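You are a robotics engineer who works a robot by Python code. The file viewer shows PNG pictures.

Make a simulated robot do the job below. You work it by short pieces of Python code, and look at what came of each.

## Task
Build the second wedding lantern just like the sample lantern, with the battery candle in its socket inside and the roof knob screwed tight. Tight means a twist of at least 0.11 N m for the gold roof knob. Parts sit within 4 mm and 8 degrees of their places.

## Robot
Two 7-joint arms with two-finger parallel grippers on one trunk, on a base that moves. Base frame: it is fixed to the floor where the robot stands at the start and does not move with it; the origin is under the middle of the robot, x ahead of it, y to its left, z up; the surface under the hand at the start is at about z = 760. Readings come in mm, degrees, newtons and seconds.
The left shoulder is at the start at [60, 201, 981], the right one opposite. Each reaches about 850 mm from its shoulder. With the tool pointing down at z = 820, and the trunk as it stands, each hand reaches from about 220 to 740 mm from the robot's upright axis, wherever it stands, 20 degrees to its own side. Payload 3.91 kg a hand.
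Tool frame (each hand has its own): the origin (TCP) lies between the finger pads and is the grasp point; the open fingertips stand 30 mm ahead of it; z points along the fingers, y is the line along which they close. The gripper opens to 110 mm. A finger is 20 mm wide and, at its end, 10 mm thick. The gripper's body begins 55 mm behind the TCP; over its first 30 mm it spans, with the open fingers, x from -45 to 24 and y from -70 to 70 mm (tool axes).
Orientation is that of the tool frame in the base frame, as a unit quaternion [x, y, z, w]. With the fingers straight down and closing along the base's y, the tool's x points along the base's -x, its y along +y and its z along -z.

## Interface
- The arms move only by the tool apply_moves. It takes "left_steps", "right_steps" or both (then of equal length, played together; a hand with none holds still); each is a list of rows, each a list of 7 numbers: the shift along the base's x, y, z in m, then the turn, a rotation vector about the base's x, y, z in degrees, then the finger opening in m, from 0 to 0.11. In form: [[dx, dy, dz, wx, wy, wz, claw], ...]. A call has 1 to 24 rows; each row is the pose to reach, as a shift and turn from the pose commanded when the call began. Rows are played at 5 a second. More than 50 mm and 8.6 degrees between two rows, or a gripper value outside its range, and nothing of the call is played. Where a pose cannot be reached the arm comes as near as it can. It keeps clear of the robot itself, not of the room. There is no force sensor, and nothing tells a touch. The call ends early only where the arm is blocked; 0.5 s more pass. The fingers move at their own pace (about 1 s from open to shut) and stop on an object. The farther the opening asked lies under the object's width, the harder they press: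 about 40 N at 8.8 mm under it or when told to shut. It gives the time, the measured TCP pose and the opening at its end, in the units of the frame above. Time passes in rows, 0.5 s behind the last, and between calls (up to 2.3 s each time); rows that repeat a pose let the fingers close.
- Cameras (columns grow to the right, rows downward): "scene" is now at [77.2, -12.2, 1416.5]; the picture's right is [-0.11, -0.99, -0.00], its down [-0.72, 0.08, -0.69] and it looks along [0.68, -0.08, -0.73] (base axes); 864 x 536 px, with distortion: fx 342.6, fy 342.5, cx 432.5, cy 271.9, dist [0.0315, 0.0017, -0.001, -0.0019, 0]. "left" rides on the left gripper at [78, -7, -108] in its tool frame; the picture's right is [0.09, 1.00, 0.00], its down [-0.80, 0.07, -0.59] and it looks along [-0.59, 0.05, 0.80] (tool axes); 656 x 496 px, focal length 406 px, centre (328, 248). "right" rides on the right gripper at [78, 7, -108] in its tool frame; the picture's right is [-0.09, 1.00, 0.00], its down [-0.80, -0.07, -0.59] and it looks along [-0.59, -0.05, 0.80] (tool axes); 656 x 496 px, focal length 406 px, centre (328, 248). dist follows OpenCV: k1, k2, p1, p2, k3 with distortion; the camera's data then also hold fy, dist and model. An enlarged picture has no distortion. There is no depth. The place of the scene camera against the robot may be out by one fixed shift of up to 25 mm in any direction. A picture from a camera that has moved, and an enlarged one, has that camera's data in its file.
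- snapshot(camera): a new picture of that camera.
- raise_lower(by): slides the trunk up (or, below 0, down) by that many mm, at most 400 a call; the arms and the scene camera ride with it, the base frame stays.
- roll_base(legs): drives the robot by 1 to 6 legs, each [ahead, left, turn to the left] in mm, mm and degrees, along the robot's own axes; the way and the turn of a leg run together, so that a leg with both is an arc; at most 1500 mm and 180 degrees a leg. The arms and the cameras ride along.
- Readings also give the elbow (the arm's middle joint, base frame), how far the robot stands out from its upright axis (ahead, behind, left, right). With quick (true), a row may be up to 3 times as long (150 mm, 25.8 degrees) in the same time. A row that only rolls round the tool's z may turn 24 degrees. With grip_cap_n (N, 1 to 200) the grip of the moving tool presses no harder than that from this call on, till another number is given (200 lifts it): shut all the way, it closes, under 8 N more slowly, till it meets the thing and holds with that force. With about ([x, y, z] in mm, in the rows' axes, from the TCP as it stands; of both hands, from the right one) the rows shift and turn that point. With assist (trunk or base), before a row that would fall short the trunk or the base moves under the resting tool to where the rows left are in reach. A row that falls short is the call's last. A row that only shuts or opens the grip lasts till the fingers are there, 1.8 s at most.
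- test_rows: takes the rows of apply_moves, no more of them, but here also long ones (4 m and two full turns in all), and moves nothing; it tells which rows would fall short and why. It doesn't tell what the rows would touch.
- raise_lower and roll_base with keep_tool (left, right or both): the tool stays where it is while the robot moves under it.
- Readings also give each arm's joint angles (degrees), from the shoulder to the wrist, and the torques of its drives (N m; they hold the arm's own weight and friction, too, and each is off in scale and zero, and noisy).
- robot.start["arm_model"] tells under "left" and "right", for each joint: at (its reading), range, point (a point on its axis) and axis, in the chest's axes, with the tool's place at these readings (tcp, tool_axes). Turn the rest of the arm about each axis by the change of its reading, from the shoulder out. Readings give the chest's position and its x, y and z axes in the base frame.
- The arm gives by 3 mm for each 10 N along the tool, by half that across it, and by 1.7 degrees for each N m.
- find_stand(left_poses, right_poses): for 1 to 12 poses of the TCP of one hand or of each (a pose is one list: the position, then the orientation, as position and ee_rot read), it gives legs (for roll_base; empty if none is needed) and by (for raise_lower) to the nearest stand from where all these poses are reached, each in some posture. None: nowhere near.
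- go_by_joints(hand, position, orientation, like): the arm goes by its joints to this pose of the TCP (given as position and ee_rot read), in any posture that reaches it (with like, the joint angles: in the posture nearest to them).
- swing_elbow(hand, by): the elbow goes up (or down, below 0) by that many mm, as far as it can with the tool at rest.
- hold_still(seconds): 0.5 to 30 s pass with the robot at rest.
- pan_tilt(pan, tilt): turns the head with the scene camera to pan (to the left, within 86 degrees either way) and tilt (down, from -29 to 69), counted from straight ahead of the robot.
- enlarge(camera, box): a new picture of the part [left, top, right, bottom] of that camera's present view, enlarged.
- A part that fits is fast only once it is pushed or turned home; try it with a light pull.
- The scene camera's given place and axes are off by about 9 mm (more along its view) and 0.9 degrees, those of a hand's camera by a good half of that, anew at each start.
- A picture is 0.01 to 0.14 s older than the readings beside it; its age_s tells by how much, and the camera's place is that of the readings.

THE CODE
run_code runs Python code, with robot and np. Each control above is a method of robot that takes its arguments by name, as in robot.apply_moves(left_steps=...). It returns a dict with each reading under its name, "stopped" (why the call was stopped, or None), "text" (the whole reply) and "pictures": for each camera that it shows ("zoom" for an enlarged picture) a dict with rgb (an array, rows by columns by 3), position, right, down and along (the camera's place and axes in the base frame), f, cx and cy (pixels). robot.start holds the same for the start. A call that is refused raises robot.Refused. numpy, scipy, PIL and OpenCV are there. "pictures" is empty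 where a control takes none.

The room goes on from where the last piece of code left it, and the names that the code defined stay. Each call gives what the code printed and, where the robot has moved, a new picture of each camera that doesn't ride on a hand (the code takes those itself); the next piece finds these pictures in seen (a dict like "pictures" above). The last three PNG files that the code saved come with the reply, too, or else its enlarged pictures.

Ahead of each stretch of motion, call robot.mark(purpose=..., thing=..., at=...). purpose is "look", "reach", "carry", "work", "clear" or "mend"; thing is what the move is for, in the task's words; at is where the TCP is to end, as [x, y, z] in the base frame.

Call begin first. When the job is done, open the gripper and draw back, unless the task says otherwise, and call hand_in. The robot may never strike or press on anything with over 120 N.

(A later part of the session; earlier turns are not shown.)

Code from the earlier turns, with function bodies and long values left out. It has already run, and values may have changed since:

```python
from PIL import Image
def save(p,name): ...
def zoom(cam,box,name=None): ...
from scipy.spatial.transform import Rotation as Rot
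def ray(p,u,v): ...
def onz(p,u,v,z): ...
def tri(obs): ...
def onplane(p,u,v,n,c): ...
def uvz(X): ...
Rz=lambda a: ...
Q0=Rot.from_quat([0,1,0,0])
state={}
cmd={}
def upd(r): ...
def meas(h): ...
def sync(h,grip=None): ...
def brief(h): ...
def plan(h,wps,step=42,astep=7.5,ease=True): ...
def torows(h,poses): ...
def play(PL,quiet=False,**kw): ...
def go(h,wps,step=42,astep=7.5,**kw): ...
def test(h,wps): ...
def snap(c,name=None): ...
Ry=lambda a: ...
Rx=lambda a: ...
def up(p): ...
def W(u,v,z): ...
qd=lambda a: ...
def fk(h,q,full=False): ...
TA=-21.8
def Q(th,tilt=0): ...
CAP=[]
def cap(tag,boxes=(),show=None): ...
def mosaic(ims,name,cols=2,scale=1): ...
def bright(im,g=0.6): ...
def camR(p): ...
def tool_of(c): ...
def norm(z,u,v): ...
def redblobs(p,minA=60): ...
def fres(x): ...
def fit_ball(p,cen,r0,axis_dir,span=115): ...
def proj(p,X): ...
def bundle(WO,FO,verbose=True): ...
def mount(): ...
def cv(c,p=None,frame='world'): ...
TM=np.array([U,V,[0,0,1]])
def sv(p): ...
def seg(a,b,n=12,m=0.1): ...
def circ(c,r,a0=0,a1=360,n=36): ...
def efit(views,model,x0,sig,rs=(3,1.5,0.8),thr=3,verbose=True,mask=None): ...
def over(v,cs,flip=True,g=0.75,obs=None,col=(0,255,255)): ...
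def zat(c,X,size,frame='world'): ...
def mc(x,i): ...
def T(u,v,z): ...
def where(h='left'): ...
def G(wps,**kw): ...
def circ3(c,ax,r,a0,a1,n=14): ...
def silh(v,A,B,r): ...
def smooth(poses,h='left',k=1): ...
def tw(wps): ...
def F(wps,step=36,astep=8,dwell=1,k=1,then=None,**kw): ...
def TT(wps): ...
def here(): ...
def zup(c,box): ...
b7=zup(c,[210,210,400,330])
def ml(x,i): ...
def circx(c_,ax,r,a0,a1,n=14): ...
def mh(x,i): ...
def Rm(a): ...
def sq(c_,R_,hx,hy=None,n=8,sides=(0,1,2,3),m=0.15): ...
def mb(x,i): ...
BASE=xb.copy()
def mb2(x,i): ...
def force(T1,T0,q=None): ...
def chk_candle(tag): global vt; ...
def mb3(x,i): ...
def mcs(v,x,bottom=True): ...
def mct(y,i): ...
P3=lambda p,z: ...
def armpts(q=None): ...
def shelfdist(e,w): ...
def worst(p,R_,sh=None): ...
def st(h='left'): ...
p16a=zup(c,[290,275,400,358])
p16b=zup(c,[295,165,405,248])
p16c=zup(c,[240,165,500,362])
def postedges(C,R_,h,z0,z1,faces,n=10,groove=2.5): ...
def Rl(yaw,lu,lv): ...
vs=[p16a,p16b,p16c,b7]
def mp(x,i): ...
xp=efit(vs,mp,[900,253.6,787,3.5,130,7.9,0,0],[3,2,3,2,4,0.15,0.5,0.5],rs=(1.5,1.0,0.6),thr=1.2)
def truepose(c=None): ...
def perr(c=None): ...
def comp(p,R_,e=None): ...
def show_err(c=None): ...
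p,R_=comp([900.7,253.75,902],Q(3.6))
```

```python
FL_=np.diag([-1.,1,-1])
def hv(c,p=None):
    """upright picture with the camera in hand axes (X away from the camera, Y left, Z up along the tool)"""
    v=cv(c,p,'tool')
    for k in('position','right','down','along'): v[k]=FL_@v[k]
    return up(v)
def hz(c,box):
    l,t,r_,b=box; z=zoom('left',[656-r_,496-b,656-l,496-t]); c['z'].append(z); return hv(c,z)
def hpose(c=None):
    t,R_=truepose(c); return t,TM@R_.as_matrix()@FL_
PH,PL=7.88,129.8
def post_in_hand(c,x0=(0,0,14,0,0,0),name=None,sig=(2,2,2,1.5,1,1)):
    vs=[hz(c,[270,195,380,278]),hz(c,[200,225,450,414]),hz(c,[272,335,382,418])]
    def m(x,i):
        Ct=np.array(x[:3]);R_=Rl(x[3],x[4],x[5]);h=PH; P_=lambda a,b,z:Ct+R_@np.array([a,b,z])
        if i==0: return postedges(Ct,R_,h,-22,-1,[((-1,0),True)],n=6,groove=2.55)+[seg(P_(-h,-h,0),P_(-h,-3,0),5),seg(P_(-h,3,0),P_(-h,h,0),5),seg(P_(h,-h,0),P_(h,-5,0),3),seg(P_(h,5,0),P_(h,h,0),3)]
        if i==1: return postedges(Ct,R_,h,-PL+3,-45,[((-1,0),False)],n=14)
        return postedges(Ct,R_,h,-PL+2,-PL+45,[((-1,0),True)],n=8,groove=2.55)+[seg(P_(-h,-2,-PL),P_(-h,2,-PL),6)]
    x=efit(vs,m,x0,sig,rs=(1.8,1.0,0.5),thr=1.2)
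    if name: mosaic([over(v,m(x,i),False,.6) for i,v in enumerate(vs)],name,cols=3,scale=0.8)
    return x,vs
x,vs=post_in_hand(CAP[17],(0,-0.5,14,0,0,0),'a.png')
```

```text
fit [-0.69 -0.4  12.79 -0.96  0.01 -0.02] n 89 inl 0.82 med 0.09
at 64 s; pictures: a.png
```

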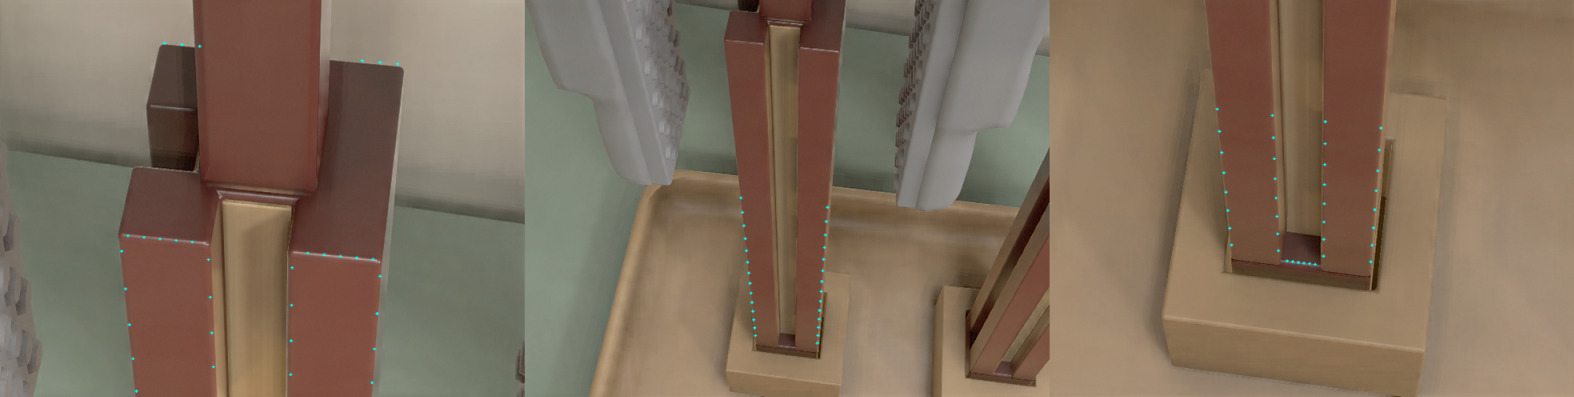

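```python
p=here()+[-0.3,-0.4,0]
G([(p,None,0)],grip_cap_n=40)
robot.mark(purpose='carry',thing='first post to the back left socket',at=list(W(834,627,910)))
G([(p+[0,0,20],None,0,6),(p+[0,0,44],None,0,10),(None,None,None)])
c=cap('post1_held'); show_err()
xph,vs=post_in_hand(c,x,'a.png')
e=hz(c,[272,335,382,418]); Image.fromarray(bright(e['rgb'],.6)).save('b.png')
```

```text
t 64.5 at [900.5  255.27 902.5 ] ang [ 3.74 -0.13 -0.1 ] err [-0.7   0.94  1.29] gap 15.2 J [43.5, 46.9, -37.9, 51.9, 20.4, 68.9, -2.4] T [-5.39, -15.98, -1.58, -4.73, 0.06, 0.06, 0.12] elb [ 610.14  225.62 1220.4 ] None
   shelf clearance of forearm axis 107
t 66.3 at [900.68 254.81 946.4 ] ang [ 3.85 -0.13 -0.1 ] err [-0.52  0.48  1.19] gap 15.1 J [42.5, 43.5, -38.5, 50.1, 19.0, 73.8, -1.5] T [-4.62, -15.53, -1.29, -5.2, 0.09, 0.14, 0.08] elb [ 599.84  227.96 1240.9 ] None
   shelf clearance of forearm axis 81
18 post1_held cam in tool [  77.66   -6.6  -109.27] [  89  996   -1 -801   71 -594 -592   53  804] ['stopped', 'text', 'taken', 'pictures']
true [900.58 255.03 946.89] ang [ 3.88 -0.07 -0.09] err [-0.62  0.7   1.68] [-0.99  0.26  0.21]
fit [-1.09  0.04 11.83  0.74 -0.01  0.11] n 98 inl 0.93 med 0.08
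at 66 s; pictures: scene, a.png, b.png
```

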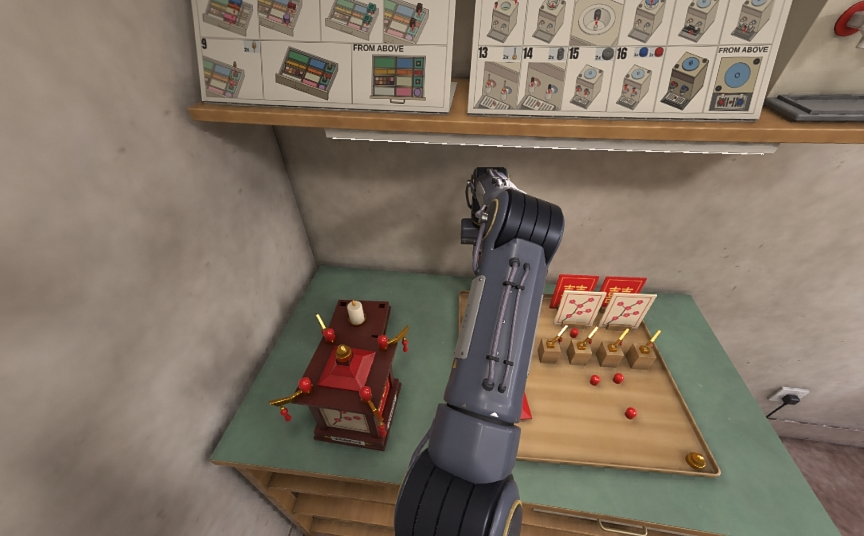

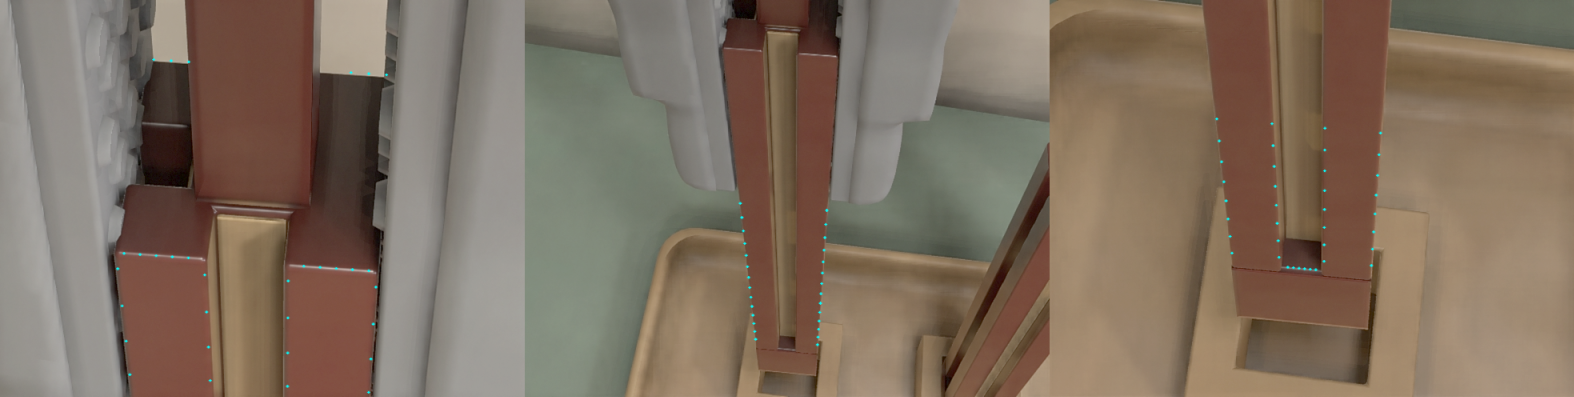

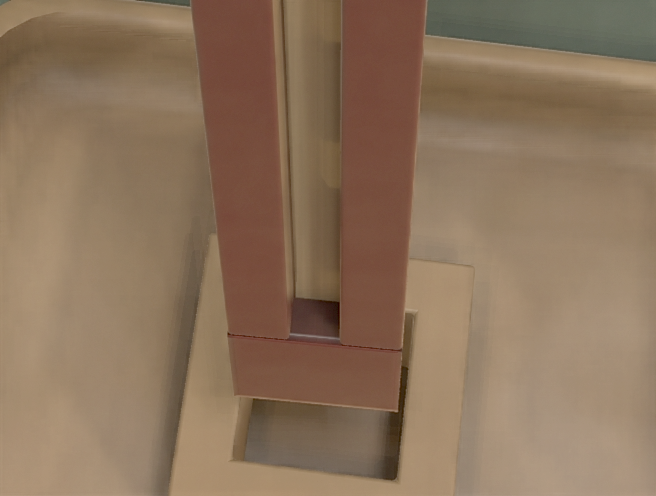

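```python
q=onplane(e,316,404,np.array([1.,0,0]),xph[0]-PH); print('plug edge',q, xph[2]-PL-q[2])
BASE[:4]=[782.5,570.4,794.5,2.87]
def corner(a,b,z=0): return BASE[:3]+Rm(BASE[3])@np.array([a*BASE[4],b*BASE[4],z])
S=corner(1,1); print(S)
TT([((885,400,950),Q(45),0),((870,600,948),Q(92.9),0),((S[0],S[1],945),Q(92.9),0),((S[0],S[1],900),Q(92.9),0)])
e_=perr(); p,R_=comp([S[0],S[1]+1.1,942],Q(92.9),e_)
F([((885,400,948),e_[1].inv()*Q(45),0),((868,590,948),R_,0),(p,R_,0,12)],step=32,dwell=2)
c=cap('post1_over',show='a.png'); show_err()
```

```text
plug edge [  -8.97   -0.33 -139.61] 21.639733330658288
[834.35 627.73 794.5 ]
every row is in reach
t 70.6 at [833.56 628.08 943.  ] ang [92.59 -0.99 -0.98] err [-1.41 -0.06  2.68] gap 15.1 J [85.7, 49.5, -45.5, 35.6, 40.8, 82.3, 47.1] T [-0.13, -17.85, -2.52, -4.26, 0.01, 0.04, 0.11] elb [ 609.33  399.45 1182.1 ] None
   shelf clearance of forearm axis 116
19 post1_over cam in tool [  78.23   -7.28 -106.96] [  89  996    0 -801   72 -594 -592   53  804] ['stopped', 'text', 'taken', 'pictures']
true [833.72 627.73 942.34] ang [92.62 -0.93 -0.99] err [-1.26 -0.41  2.02] [-0.01 -0.69 -0.09]
at 71 s; pictures: scene, a.png
```

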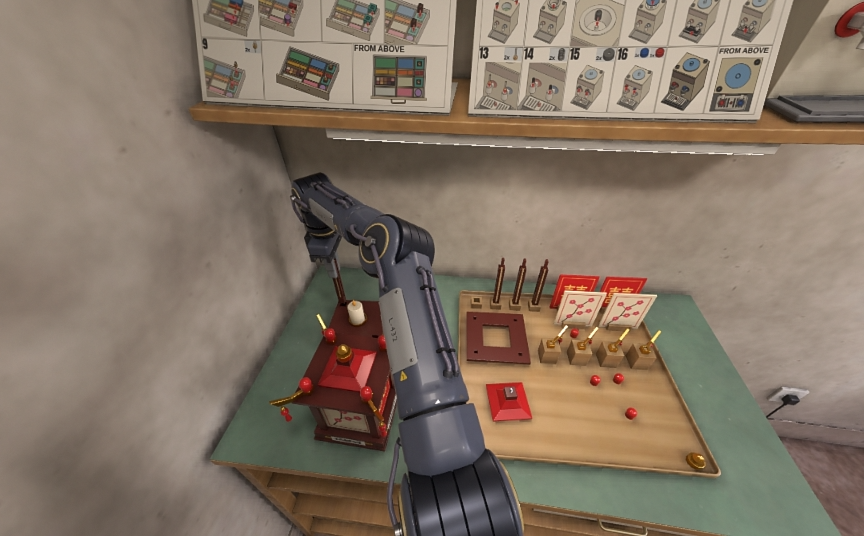

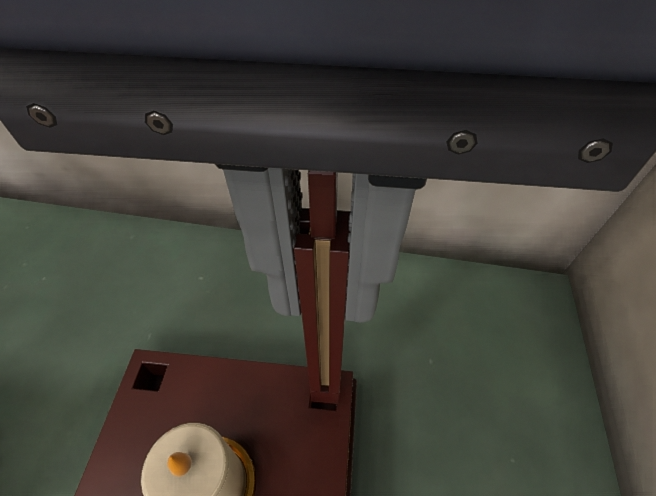

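```python
FREE=[2,3,7,8,9,10,11,16,17,18,19]
for k in FREE:
    e=perr(CAP[k]); t,Rh=hpose(CAP[k]); rv=TM@e[1].as_rotvec(degrees=True)
    print(k,t.round(0),'dp',e[0],'dp hand',Rh.T@e[0],'rot',rv,'rot hand',Rh.T@rv)
c=CAP[19]
def base_in_view(c,boxes,parts,name=None,x0=None,rs=(2.5,1.5,0.8,0.5),sig=(3,3,2,1)):
    vs=[zup(c,b) for b in boxes]
    def m(x,i):
        C=np.array(x[:3]);R_=Rm(x[3]); out=[]
        for pt in parts[i]:
            if pt[0]=='hole': out+=sq(C+R_@np.array([pt[1]*BASE[4],pt[2]*BASE[4],0]),R_,BASE[5],n=7,sides=pt[3])
            else: out.append(seg(C+R_@np.array([*pt[1],0]),C+R_@np.array([*pt[2],0]),pt[3],0))
        return out
    x=efit(vs,m,BASE[:4] if x0 is None else x0,sig,rs=rs,thr=1.0)
    if name: mosaic([over(v,m(x,i),False,.5) for i,v in enumerate(vs)],name)
    return x,vs
H=BASE[6]
x,vs=base_in_view(c,[[272,350,382,433],[105,335,215,418]],[[('hole',1,1,(3,)),('edge',(H,68),(H,40),10),('edge',(10,H),(38,H),10)],[('hole',-1,1,(0,1,2,3)),('edge',(-68,H),(-35,H),10),('edge',(-H,68),(-H,45),10)]],'a.png')
```

```text
2 [529. -54. 917.] dp [1.71 0.42 1.85] dp hand [1.71 0.42 1.85] rot [0.2  0.09 0.03] rot hand [0.2  0.09 0.03]
3 [529. -55. 917.] dp [1.54 0.36 2.37] dp hand [1.53 0.36 2.37] rot [ 0.12  0.13 -0.09] rot hand [ 0.12  0.13 -0.09]
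7 [546.  25. 855.] dp [ 0.29 -0.89  2.52] dp hand [ 1.61 -0.93  1.94] rot [-0.6  -0.15 -0.73] rot hand [-0.93  0.2  -0.1 ]
8 [544.  28. 799.] dp [-2.61 -0.34  1.85] dp hand [-0.37  1.09  3.01] rot [-0.37 -0.29 -0.66] rot hand [-0.8  -0.04 -0.13]
9 [546.  28. 852.] dp [-1.03 -0.41  1.97] dp hand [0.62 0.18 2.17] rot [-0.49 -0.07 -0.62] rot hand [-0.75  0.2  -0.12]
10 [780. 437. 926.] dp [-0.07  1.75  0.74] dp hand [-1.76 -0.06 -0.72] rot [0.1  0.72 0.61] rot hand [-0.94  0.1  -0.08]
11 [781. 552. 863.] dp [-1.43 -1.02  1.74] dp hand [-0.51 -1.46  1.92] rot [0.12 0.8  0.65] rot hand [-1.02  0.12 -0.1 ]
16 [847. 257. 933.] dp [-0.8  -0.98  0.79] dp hand [-0.86 -0.94  0.77] rot [-0.91  0.34 -0.07] rot hand [-0.88  0.39 -0.07]
17 [901. 255. 902.] dp [-0.93  0.03  1.09] dp hand [-0.92  0.09  1.09] rot [-1.02  0.17  0.08] rot hand [-1.01  0.24  0.08]
18 [901. 255. 947.] dp [-0.62  0.7   1.68] dp hand [-0.57  0.73  1.68] rot [-0.99  0.26  0.21] rot hand [-0.97  0.32  0.21]
19 [834. 628. 942.] dp [-1.26 -0.41  2.02] dp hand [-0.31  1.24  2.05] rot [-0.01 -0.69 -0.09] rot hand [-0.69  0.04 -0.07]
fit [783.78 570.58 795.06   2.78] n 72 inl 1.00 med 0.02
at 71 s; pictures: a.png
```

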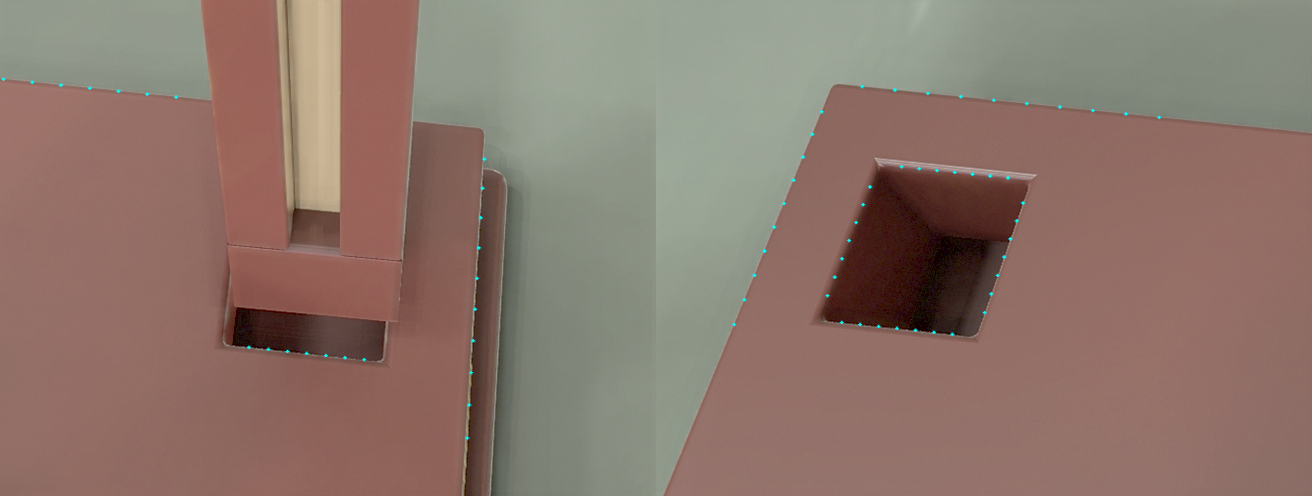

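```python
cmd['left'][0]=cmd['left'][0]+W(-0.95,-0.1,1.6)
cmd['left'][1]=cmd['left'][1]*Rot.from_rotvec(FL_@np.array([-0.9,0.17,-0.02]),degrees=True)
def post_world(c,xh_):
    t,Rh=hpose(c); Rp=Rh@Rl(xh_[3],xh_[4],xh_[5]); top=t+Rh@xh_[:3]; return top,Rp
def aim(c,xh_,xb_,ab,zfoot,th,foot=21):
    """command that puts the post's foot zfoot over the socket, upright"""
    S=np.array(xb_[:3])+Rm(xb_[3])@np.array([ab[0]*BASE[4],ab[1]*BASE[4],0])
    top,Rp=post_world(c,xh_); F0=top+Rp@np.array([0,0,-PL-foot]); t,Rh=hpose(c)
    print('foot - socket',F0-S,'lean',Rp[:2,2]*57.3)
    Rn=Rm(th)@Rl(0,xh_[4],xh_[5]).T          # wanted hand axes
    Rh_cmd=TM@c_R()@FL_
    dR=Rn@Rh_cmd.T                            # the turn that will be commanded
    Fn=t+dR@(F0-t)
    p=here()+(S+[0,0,zfoot]-Fn)
    return p,Rot.from_matrix(TM.T@Rn@FL_)
def c_R(): return cmd['left'][1].as_matrix()
xph2,_=post_in_hand(c,xph,sig=(1,1,1,0.5,1,1))
xph2[3]=0
p,R_=aim(c,xph2,x,(1,1),3.5,92.85); print(p,here())
G([(p,R_,0,3),(None,None,None),(None,None,None)])
c=cap('post1_over2'); show_err()
PB=[[272,350,382,433],[105,335,215,418]]
PP=[[('hole',1,1,(3,)),('edge',(H,68),(H,40),10),('edge',(10,H),(38,H),10)],[('hole',-1,1,(0,1,2,3)),('edge',(-68,H),(-35,H),10),('edge',(-H,68),(-H,45),10)]]
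x,vs=base_in_view(c,PB,PP,'a.png')
p2,R2=aim(c,xph2,x,(1,1),3.5,92.85); print(p2-here())
```

```text
fit [-2.16 -0.13 12.89  0.87 -0.35  0.05] n 97 inl 0.86 med 0.12
foot - socket [0.59 1.03 9.4 ] lean [-0.98 -1.33]
[836.32 629.91 936.04] [834.03 628.03 941.92]
t 71.9 at [835.4  630.75 937.6 ] ang [92.68  0.44  0.17] err [-0.91  0.84  1.56] gap 15.1 J [88.4, 52.0, -44.5, 30.3, 41.6, 85.7, 48.4] T [0.0, -18.59, -2.1, -4.13, 0.04, 0.06, 0.12] elb [ 611.19  414.74 1170.4 ] None
   shelf clearance of forearm axis 123
20 post1_over2 cam in tool [  78.03   -6.87 -107.63] [  86  996    0 -801   69 -595 -593   51  804] ['stopped', 'text', 'taken', 'pictures']
true [835.39 630.5  937.29] ang [92.61  0.47  0.17] err [-0.92  0.59  1.26] [-0.13  0.12 -0.24]
fit [783.7  570.15 795.37   2.78] n 72 inl 1.00 med 0.02
foot - socket [-0.29  0.72  4.03] lean [0.12 0.13]
[ 0.29 -0.72 -0.53]
at 72 s; pictures: scene, a.png
```

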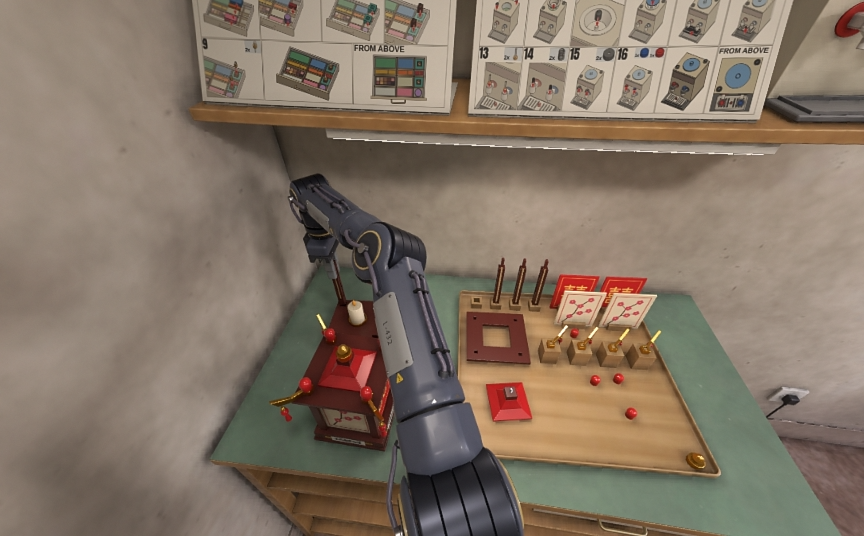

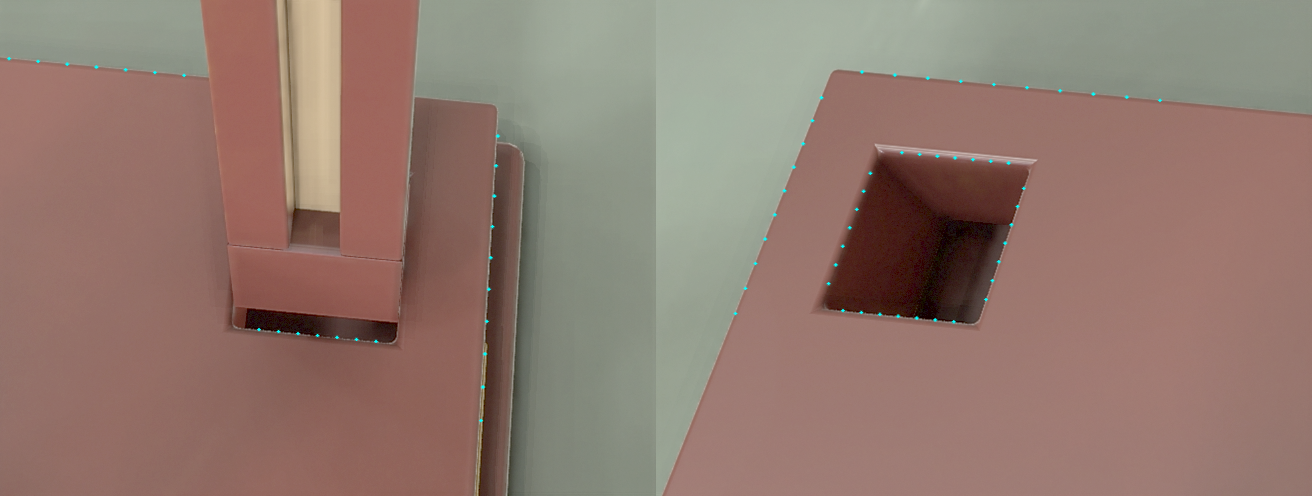

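```python
T0=np.array(state['left_joint torques'])
p=here()+[0.15,-0.7,0]
G([(p-[0,0,1],None,None),(p-[0,0,10],None,None,2.5),(None,None,None)])
print('push',force(state['left_joint torques'],T0))
c=cap('post1_in1'); show_err()
x,vs=base_in_view(c,PB,PP,'a.png')
p2,R2=aim(c,xph2,x,(1,1),3.5,92.85)
```

```text
t 73.5 at [836.76 631.94 926.1 ] ang [92.68  0.49  0.49] err [0.29 2.72 0.06] gap 15.1 J [88.5, 53.1, -44.2, 29.8, 41.6, 85.2, 48.6] T [-0.34, -18.96, -1.8, -4.66, 0.48, -0.24, 0.11] elb [ 613.64  417.22 1162.9 ] None
   shelf clearance of forearm axis 132
push [1.88 0.33 0.16]
21 post1_in1 cam in tool [  79.24   -6.12 -107.68] [  86  996   -1 -799   69 -597 -595   52  802] ['stopped', 'text', 'taken', 'pictures']
true [836.36 631.13 925.88] ang [92.63  0.46  0.52] err [-0.11  1.92 -0.16] [-0.13  0.47 -0.23]
fit [783.87 570.86 794.04   2.9 ] n 71 inl 1.00 med 0.03
foot - socket [-0.23  0.54 -6.05] lean [0.47 0.13]
at 73 s; pictures: scene, a.png
```

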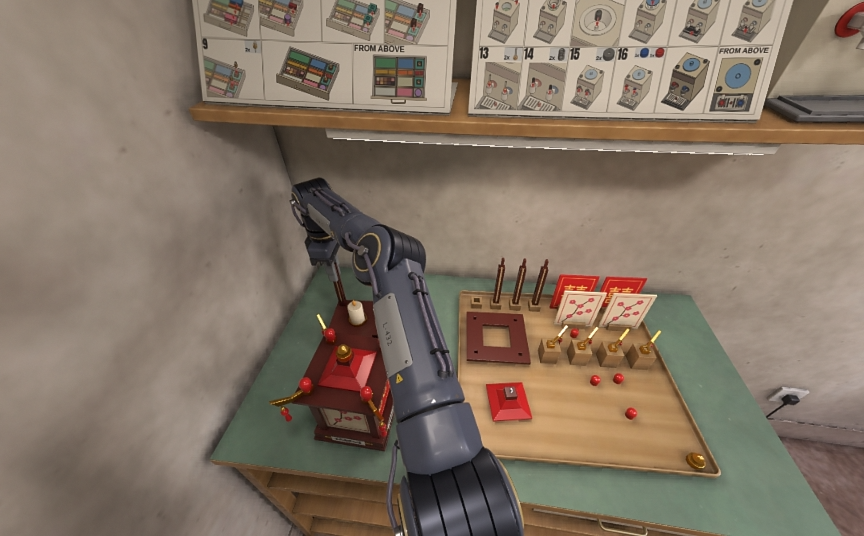

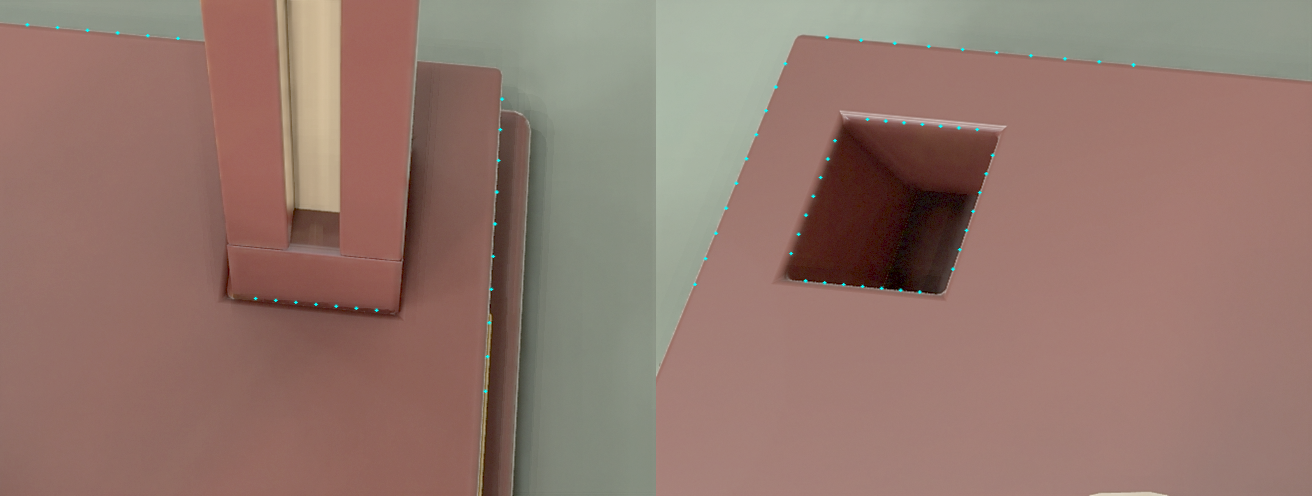

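```python
robot.mark(purpose='work',thing='press the first post home',at=list(W(836,630,911)))
p=here()+[-0.5,0,0]
def rel_post(tag,PB,PP,ab,name='a.png'):
    c=cap(tag); 
    x,vs=base_in_view(c,PB,PP,name)
    xh_,_=post_in_hand(c,xph2,sig=(1,1,2,0.5,1,1))
    top,Rp=post_world(c,xh_); S=np.array(x[:3])+Rm(x[3])@np.array([ab[0]*BASE[4],ab[1]*BASE[4],0])
    print('tcp',truepose(c)[0],'plug line - socket',top+Rp@np.array([0,0,-PL])-S,'lean',Rp[:2,2]*57.3)
    return x
for z in (914,909,903):
    G([(P3(p,z),None,None,3),(None,None,None)])
    print('push',force(state['left_joint torques'],T0))
x=rel_post('post1_in2',PB,PP,(1,1))
```

```text
t 74.8 at [836.22 629.25 915.3 ] ang [92.58  0.31  0.36] err [0.25 0.03 1.3 ] gap 15.1 J [87.8, 53.4, -44.1, 31.5, 41.5, 83.3, 48.1] T [-1.04, -18.14, -1.54, -4.07, 0.65, -0.06, 0.1] elb [ 615.52  411.19 1159.9 ] None
   shelf clearance of forearm axis 138
push [ 1.16 -1.15 -0.98]
t 75.6 at [834.18 630.58 910.5 ] ang [92.58  0.28  0.2 ] err [-1.79  1.37  1.5 ] gap 15.1 J [87.8, 53.7, -44.0, 32.0, 41.6, 82.6, 47.9] T [-0.09, -16.89, -1.51, -3.83, 0.37, 0.06, 0.14] elb [ 614.74  415.29 1159.9 ] None
   shelf clearance of forearm axis 142
push [ 0.87  0.17 -2.95]
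t 76.3 at [833.9  629.93 910.4 ] ang [92.58 -0.07  0.09] err [-2.07  0.72  7.4 ] gap 15.1 J [87.5, 53.6, -44.0, 32.4, 41.4, 82.1, 47.8] T [-1.35, -12.02, -0.19, -1.74, 0.63, 0.02, 0.06] elb [ 615.57  413.47 1159.4 ] None
   shelf clearance of forearm axis 142
push [  0.98  -1.44 -10.96]
22 post1_in2 cam in tool [  77.33   -9.14 -108.5 ] [  87  996    1 -801   71 -595 -593   51  804] ['stopped', 'text', 'taken', 'pictures']
fit [783.47 571.08 794.19   2.79] n 50 inl 1.00 med 0.06
fit [-2.34 -0.21 13.11  0.47 -0.08  0.07] n 94 inl 0.87 med 0.08
tcp [835.02 630.08 910.52] plug line - socket [-0.01 -0.33 -0.36] lean [-0.02 -0.11]
at 76 s; pictures: scene, a.png
```

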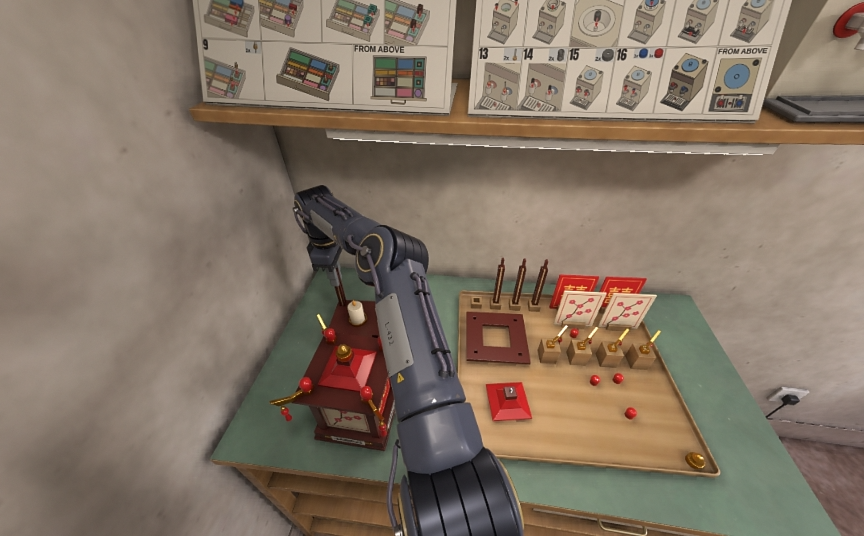

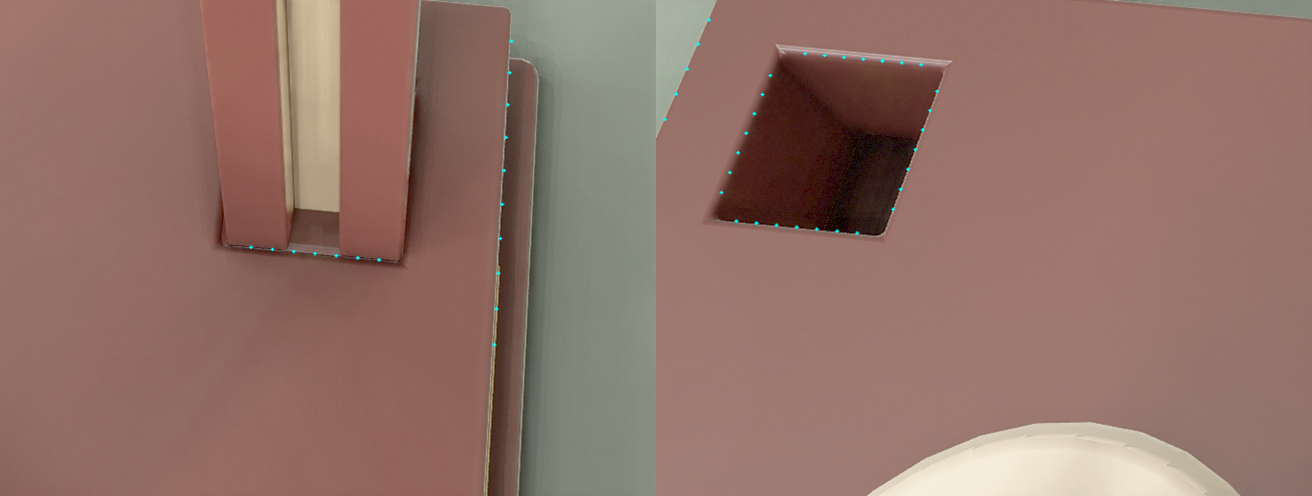

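```python
G([(P3(p,895),None,None,4),(None,None,None)])
print('push',force(state['left_joint torques'],T0))
robot.mark(purpose='work',thing='try the first post with a light pull',at=list(W(836,630,913)))
G([(P3(p,912.5),None,None,6),(None,None,None)])
print('push',force(state['left_joint torques'],T0))
x=rel_post('post1_pull',PB,PP,(1,1))
```

```text
t 77.0 at [833.92 630.16 910.3 ] ang [92.58  0.    0.  ] err [-2.05  0.94 15.3 ] gap 15.1 J [87.9, 54.0, -43.8, 31.6, 41.5, 82.3, 48.0] T [-1.74, -5.22, 1.22, 0.8, 0.57, -0.36, 0.06] elb [ 615.27  413.14 1156.6 ] None
   shelf clearance of forearm axis 142
push [  2.03  -0.85 -22.46]
t 78.3 at [835.05 630.29 913.3 ] ang [92.68 -0.23  0.12] err [-0.92  1.07  0.8 ] gap 15.1 J [87.1, 52.9, -44.0, 33.3, 41.0, 82.0, 47.7] T [-0.92, -18.32, -1.73, -4.32, 0.68, 0.48, 0.17] elb [ 614.72  409.68 1161.8 ] None
   shelf clearance of forearm axis 139
push [ 0.15 -1.77 -0.14]
23 post1_pull cam in tool [  78.48   -7.56 -107.53] [  87  996   -1 -802   69 -593 -591   52  805] ['stopped', 'text', 'taken', 'pictures']
fit [783.78 570.66 794.77   2.53] n 52 inl 0.98 med 0.07
fit [-2.28 -0.21 13.05  0.42 -0.04  0.03] n 95 inl 0.87 med 0.07
tcp [835.35 629.76 912.89] plug line - socket [-0.54  0.15  1.37] lean [ 0.12 -0.16]
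at 78 s; pictures: scene, a.png
```

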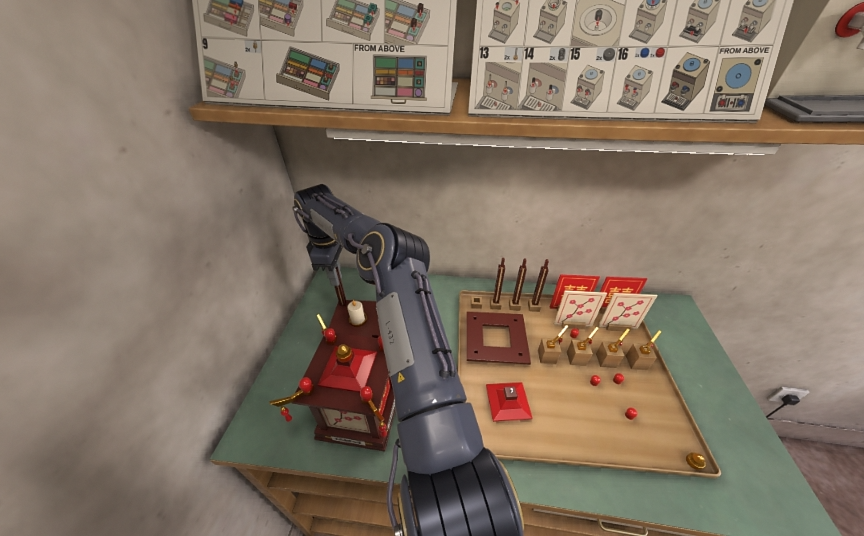

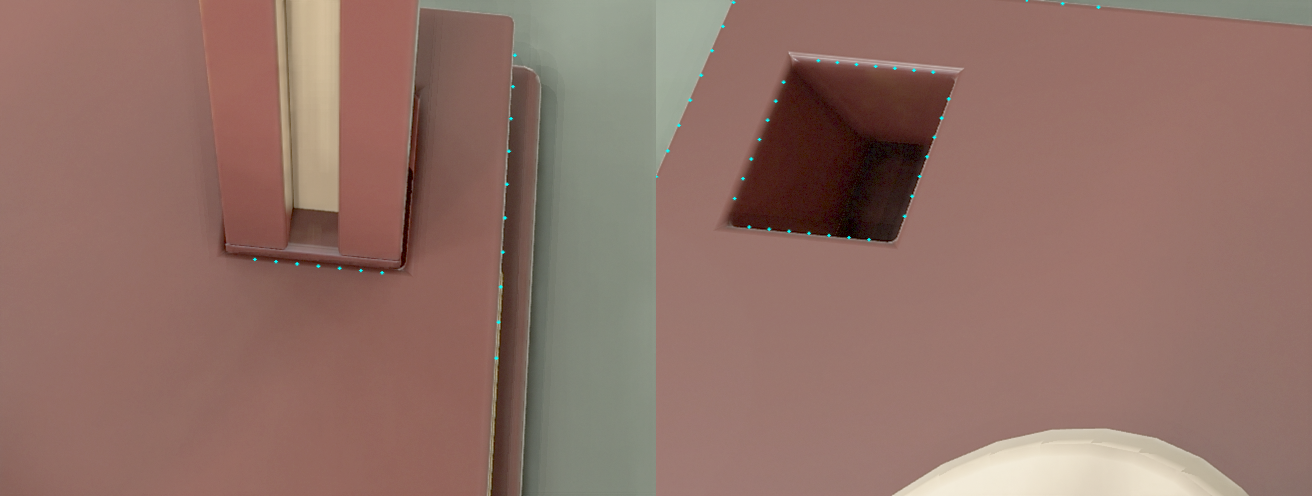

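```python
robot.mark(purpose='work',thing='seat the first post',at=list(W(836,630,910)))
G([(P3(p,906)+[0.3,0,0],None,None,3.5)])
robot.mark(purpose='clear',thing='first post',at=list(W(838,590,935)))
G([(None,None,44)])
c=cap('post1_rel')
xh_,_=post_in_hand(c,xph2,'a.png',sig=(2,2,2,1.5,1,1)); top,Rp=post_world(c,xh_); print(top,Rp[:2,2]*57.3)
# places of the other posts from the picture taken at the first post
v17=up(cv(CAP[17])); v16=up(cv(CAP[16]))
print(onz(v17,428,404,786),onz(v17,518,257,916),onz(v16,420,333,786),onz(v16,503,343,786),onz(v16,588,353,786),onz(v17,534,419,786))
```

```text
t 78.9 at [835.66 630.64 910.9 ] ang [92.52  0.12  0.23] err [-0.6   1.42  4.9 ] gap 15.1 J [87.8, 53.8, -43.7, 31.8, 41.1, 82.6, 48.2] T [-1.33, -15.0, -0.54, -3.15, 0.83, -0.02, 0.1] elb [ 613.32  409.67 1160.1 ] None
   shelf clearance of forearm axis 141
t 80.1 at [836.72 629.34 907.2 ] ang [92.84  0.4   0.43] err [0.45 0.12 1.2 ] gap 44.1 J [88.0, 54.0, -43.4, 31.7, 41.4, 82.6, 48.5] T [0.12, -18.71, -2.23, -4.07, 0.04, 0.09, 0.12] elb [ 612.19  414.38 1158.3 ] None
   shelf clearance of forearm axis 145
24 post1_rel cam in tool [  77.12   -7.14 -108.82] [  92  996    2 -802   75 -593 -590   52  806] ['stopped', 'text', 'taken', 'pictures']
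fit [-2.18  1.28 10.86  1.36  0.28  0.75] n 61 inl 0.89 med 0.09
[835.69 627.33 918.31] [-0.45  0.77]
[893.61 198.   786.  ] [896.69 199.42 916.  ] [894.11 198.15 786.  ] [896.19 143.5  786.  ] [898.44  88.86 786.  ] [895.17 143.61 786.  ]
at 80 s; pictures: scene, a.png
```

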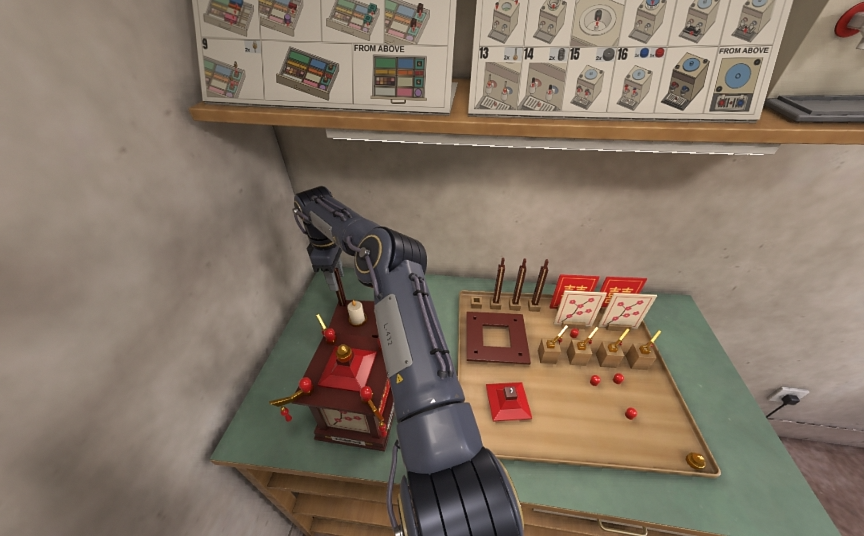

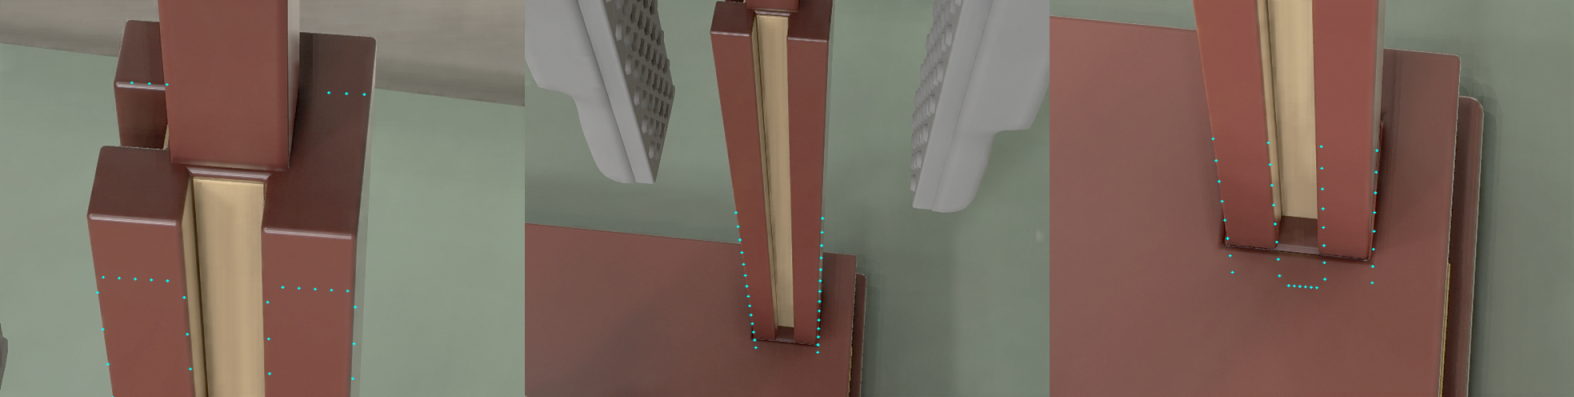

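```python
def path(segs):
    """segs: list of (waypoints, step, astep, smooth, dwell) played as one move"""
    keep=cmd['left']; ps=[]
    for wps,step,astep,k,dw in segs:
        q=plan('left',tw(wps),step,astep)
        if k: q=smooth(q,k=k)
        q+=[q[-1]]*dw; ps+=q; cmd['left']=list(q[-1])
    cmd['left']=keep
    return ps
def RUN(segs,**kw):
    ps=path(segs); r=play({'left':ps},quiet=True,**kw); print(len(ps),'rows'); st(); return r
def handX(th): return np.array([np.cos(np.radians(th)),np.sin(np.radians(th)),0])
P2=np.array([903.6,198.9,903.0]); th=3.3
p=here()
robot.mark(purpose='reach',thing='second post',at=list(W(*P2)))
RUN([([(p-handX(93)*14+[0,0,4],None,44,8),(p-handX(93)*48+[2,0,18],None,44,14),((842,470,935),Q(75),42),((848,300,930),Q(20),38),(P2-handX(th)*42+[0,0,8],Q(th),38,26)],36,8,1,1),
     ([(P2-handX(th)*20+[0,0,2],Q(th),38,11),(P2,Q(th),38,7)],8,3,0,1)])
c=cap('post2_pre'); show_err()
x,vs=post_in_hand(c,(0,0,12.5,0,0,0),'a.png')
```

```text
31 rows
t 86.7 at [904.81 199.8  903.2 ] ang [3.5  0.05 0.34] err [1.21 0.9  0.2 ] gap 38.2 J [40.0, 49.6, -35.5, 47.6, 17.3, 70.8, 4.7] T [-5.93, -16.28, -1.02, -4.89, 0.1, 0.05, 0.03] elb [ 608.45  204.81 1212.9 ] None
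   shelf clearance of forearm axis 109
25 post2_pre cam in tool [  75.99   -7.81 -108.78] [  87  996    2 -802   71 -593 -591   50  805] ['stopped', 'text', 'taken', 'pictures']
true [905.56 199.37 903.42] ang [3.48 0.14 0.28] err [1.96 0.47 0.42] [0.27 0.15 0.18]
fit [-1.87  1.07 12.25 -0.56 -0.28  0.38] n 92 inl 0.90 med 0.09
at 87 s; pictures: scene, a.png
```

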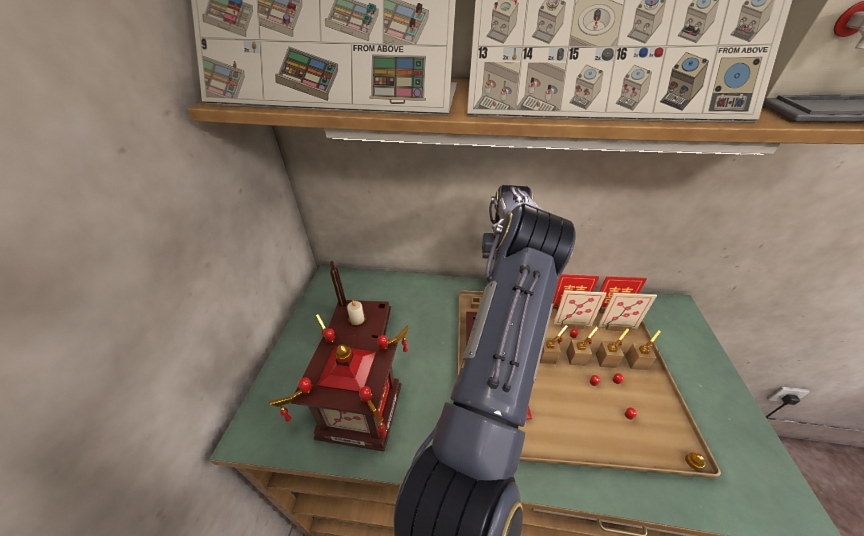

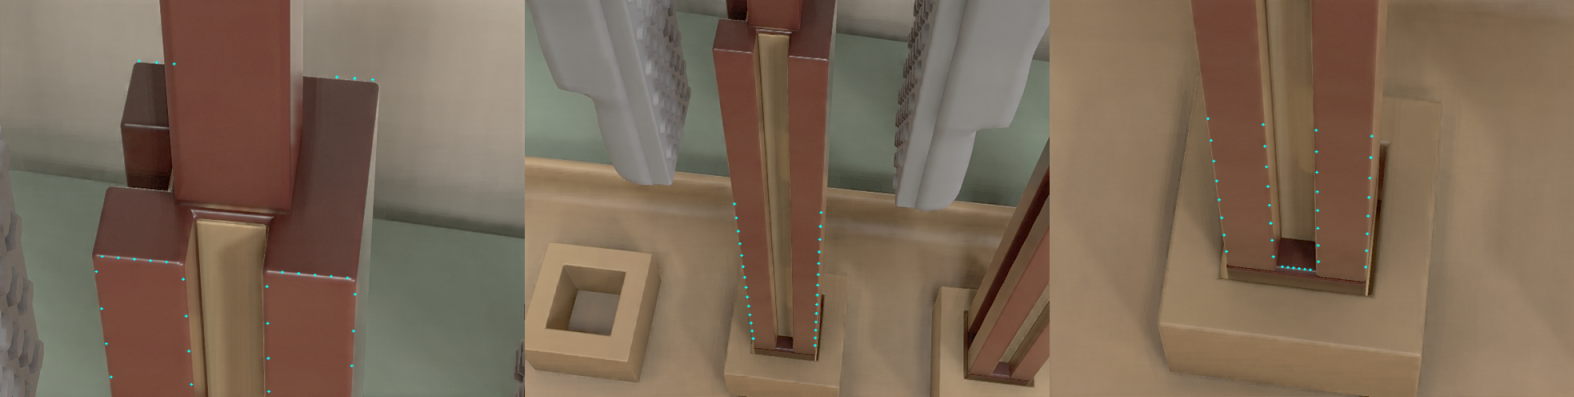

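```python
def grab_post(x):
    t,Rh=hpose(); p=here()+Rh@np.array([x[0]+0.8,x[1],0]); p[2]=here()[2]
    G([(p,None,None),(p,None,0)],grip_cap_n=40)
    return p
p=grab_post(x)
BASE[:4]=[783.4,570.6,794.5,2.82]
S=corner(-1,1); print(S,[worst(q,Q(0)) for q in((870,250,946),(820,310,946),(770,380,948),(735,440,950))])
robot.mark(purpose='carry',thing='second post to the front left socket',at=list(W(S[0],S[1],911)))
th=182.85; Pf=S+handX(th)*1.5; 
RUN([([(p+[0,0,20],None,0,6),(p+[0,0,42],None,0,11)],8,3,0,0),
     ([((860,265,945),Q(35),0),((790,350,946),Q(95),0),((738,440,950),Q(155),0),((730,540,950),Q(th),0,26),(P3(Pf,948)-[0,12,0],Q(th),0,20),(P3(Pf,939),Q(th),0,8)],30,8.4,1,2)])
c=cap('post2_over',show='b.png'); show_err()
xph2,_=post_in_hand(c,(-1.3,0,12.3,0,0,0),'a.png',sig=(2,1,2,0.5,1,1))
```

```text
t 87.6 at [903.12 199.45 903.5 ] ang [3.5  0.17 0.32] err [ 0.64 -0.45  0.5 ] gap 15.1 J [39.8, 49.2, -35.5, 48.3, 17.2, 70.5, 4.6] T [-5.83, -16.45, -1.32, -5.07, 0.03, 0.1, 0.1] elb [ 607.99  202.47 1216.7 ] None
   shelf clearance of forearm axis 108
[726.12 622.5  794.5 ] [(559, 74), (509, 81), (469, 99), (453, 116)]
40 rows
t 96.3 at [725.86 622.69 939.3 ] ang [182.69  -0.11   0.02] err [1.24 0.26 0.3 ] gap 15.4 J [72.0, 42.3, -66.1, 69.1, 51.2, 75.5, 115.4] T [-0.44, -14.96, -4.69, -3.16, -0.01, 0.05, 0.09] elb [ 609.55  343.43 1223.7 ] None
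   shelf clearance of forearm axis 133
26 post2_over cam in tool [  78.43   -6.05 -108.16] [  88  996   -1 -801   70 -595 -593   53  804] ['stopped', 'text', 'taken', 'pictures']
true [726.32 622.23 939.26] ang [-177.32   -0.09    0.03] err [ 1.7  -0.2   0.26] [-0.03  0.08 -0.17]
fit [ 0.13  0.15 11.6   0.01  0.05  0.19] n 96 inl 0.92 med 0.06
at 96 s; pictures: scene, b.png, a.png
```

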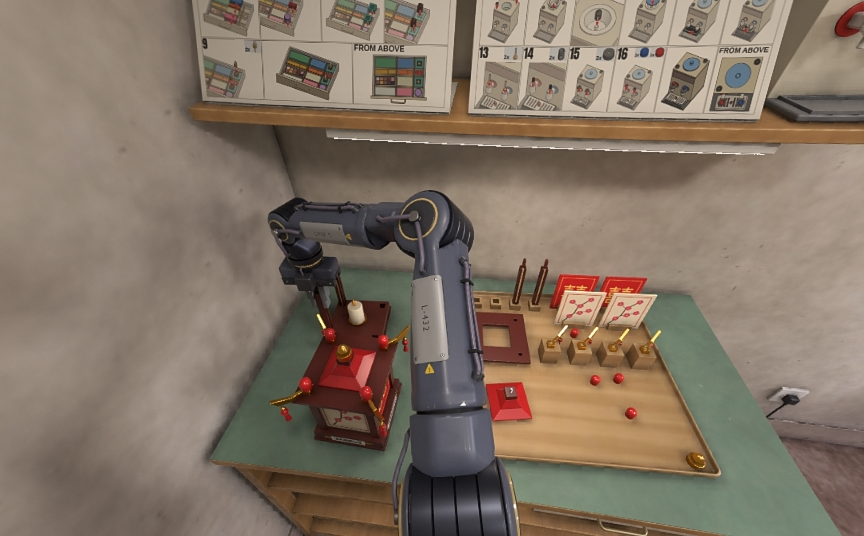

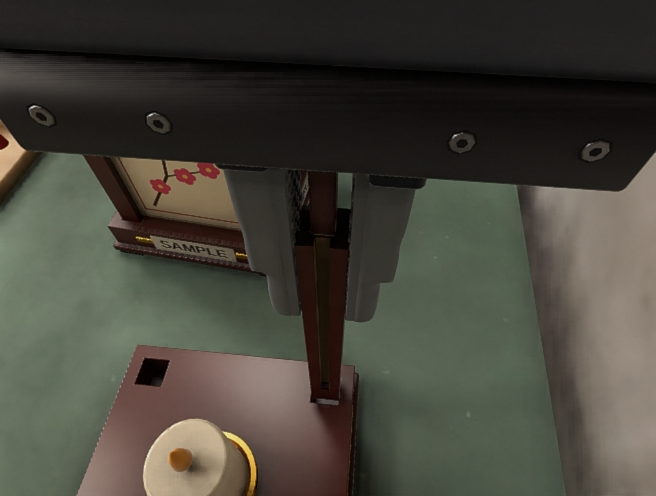

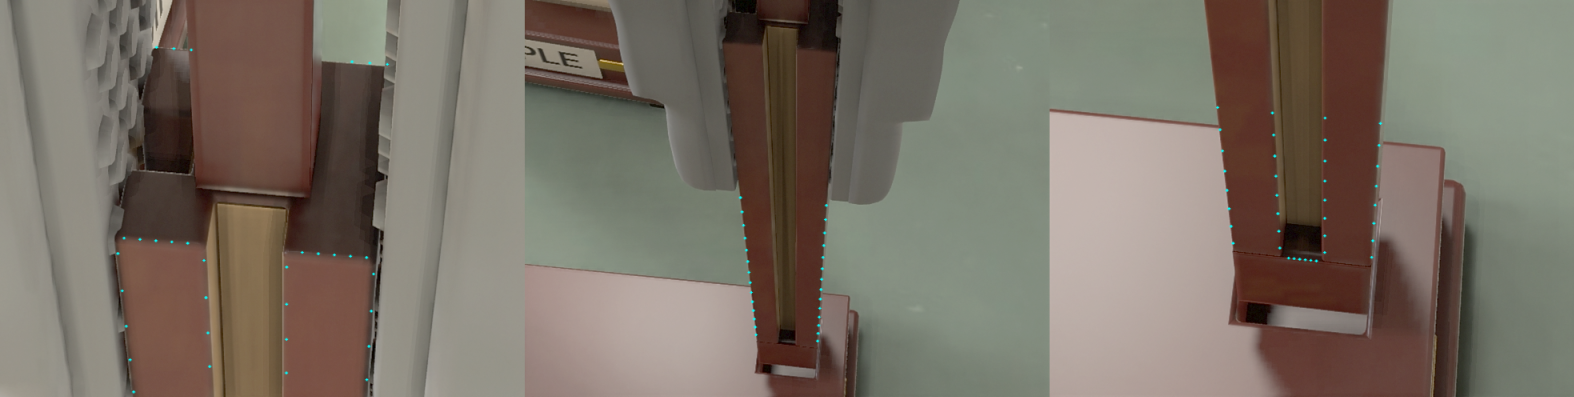

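```python
def rotparts(PP,k):
    def r2(p):
        a,b=p
        for _ in range(k%4): a,b=-b,a
        return (a,b)
    return [[('hole',*r2(pt[1:3]),tuple((s+k)%4 for s in pt[3])) if pt[0]=='hole' else ('edge',r2(pt[1]),r2(pt[2]),pt[3]) for pt in v] for v in PP]
PP2=rotparts(PP,1)
x,vs=base_in_view(CAP[-1],PB,PP2,'a.png')
xph2[3]=0
p2,R2=aim(CAP[-1],xph2,x,(-1,1),3.5,182.85); print(p2-here())
```

```text
fit [783.11 570.26 794.27   2.64] n 67 inl 0.96 med 0.10
foot - socket [0.12 0.16 5.8 ] lean [ 0.04 -0.16]
[-0.02  0.31 -2.3 ]
at 96 s; pictures: a.png
```

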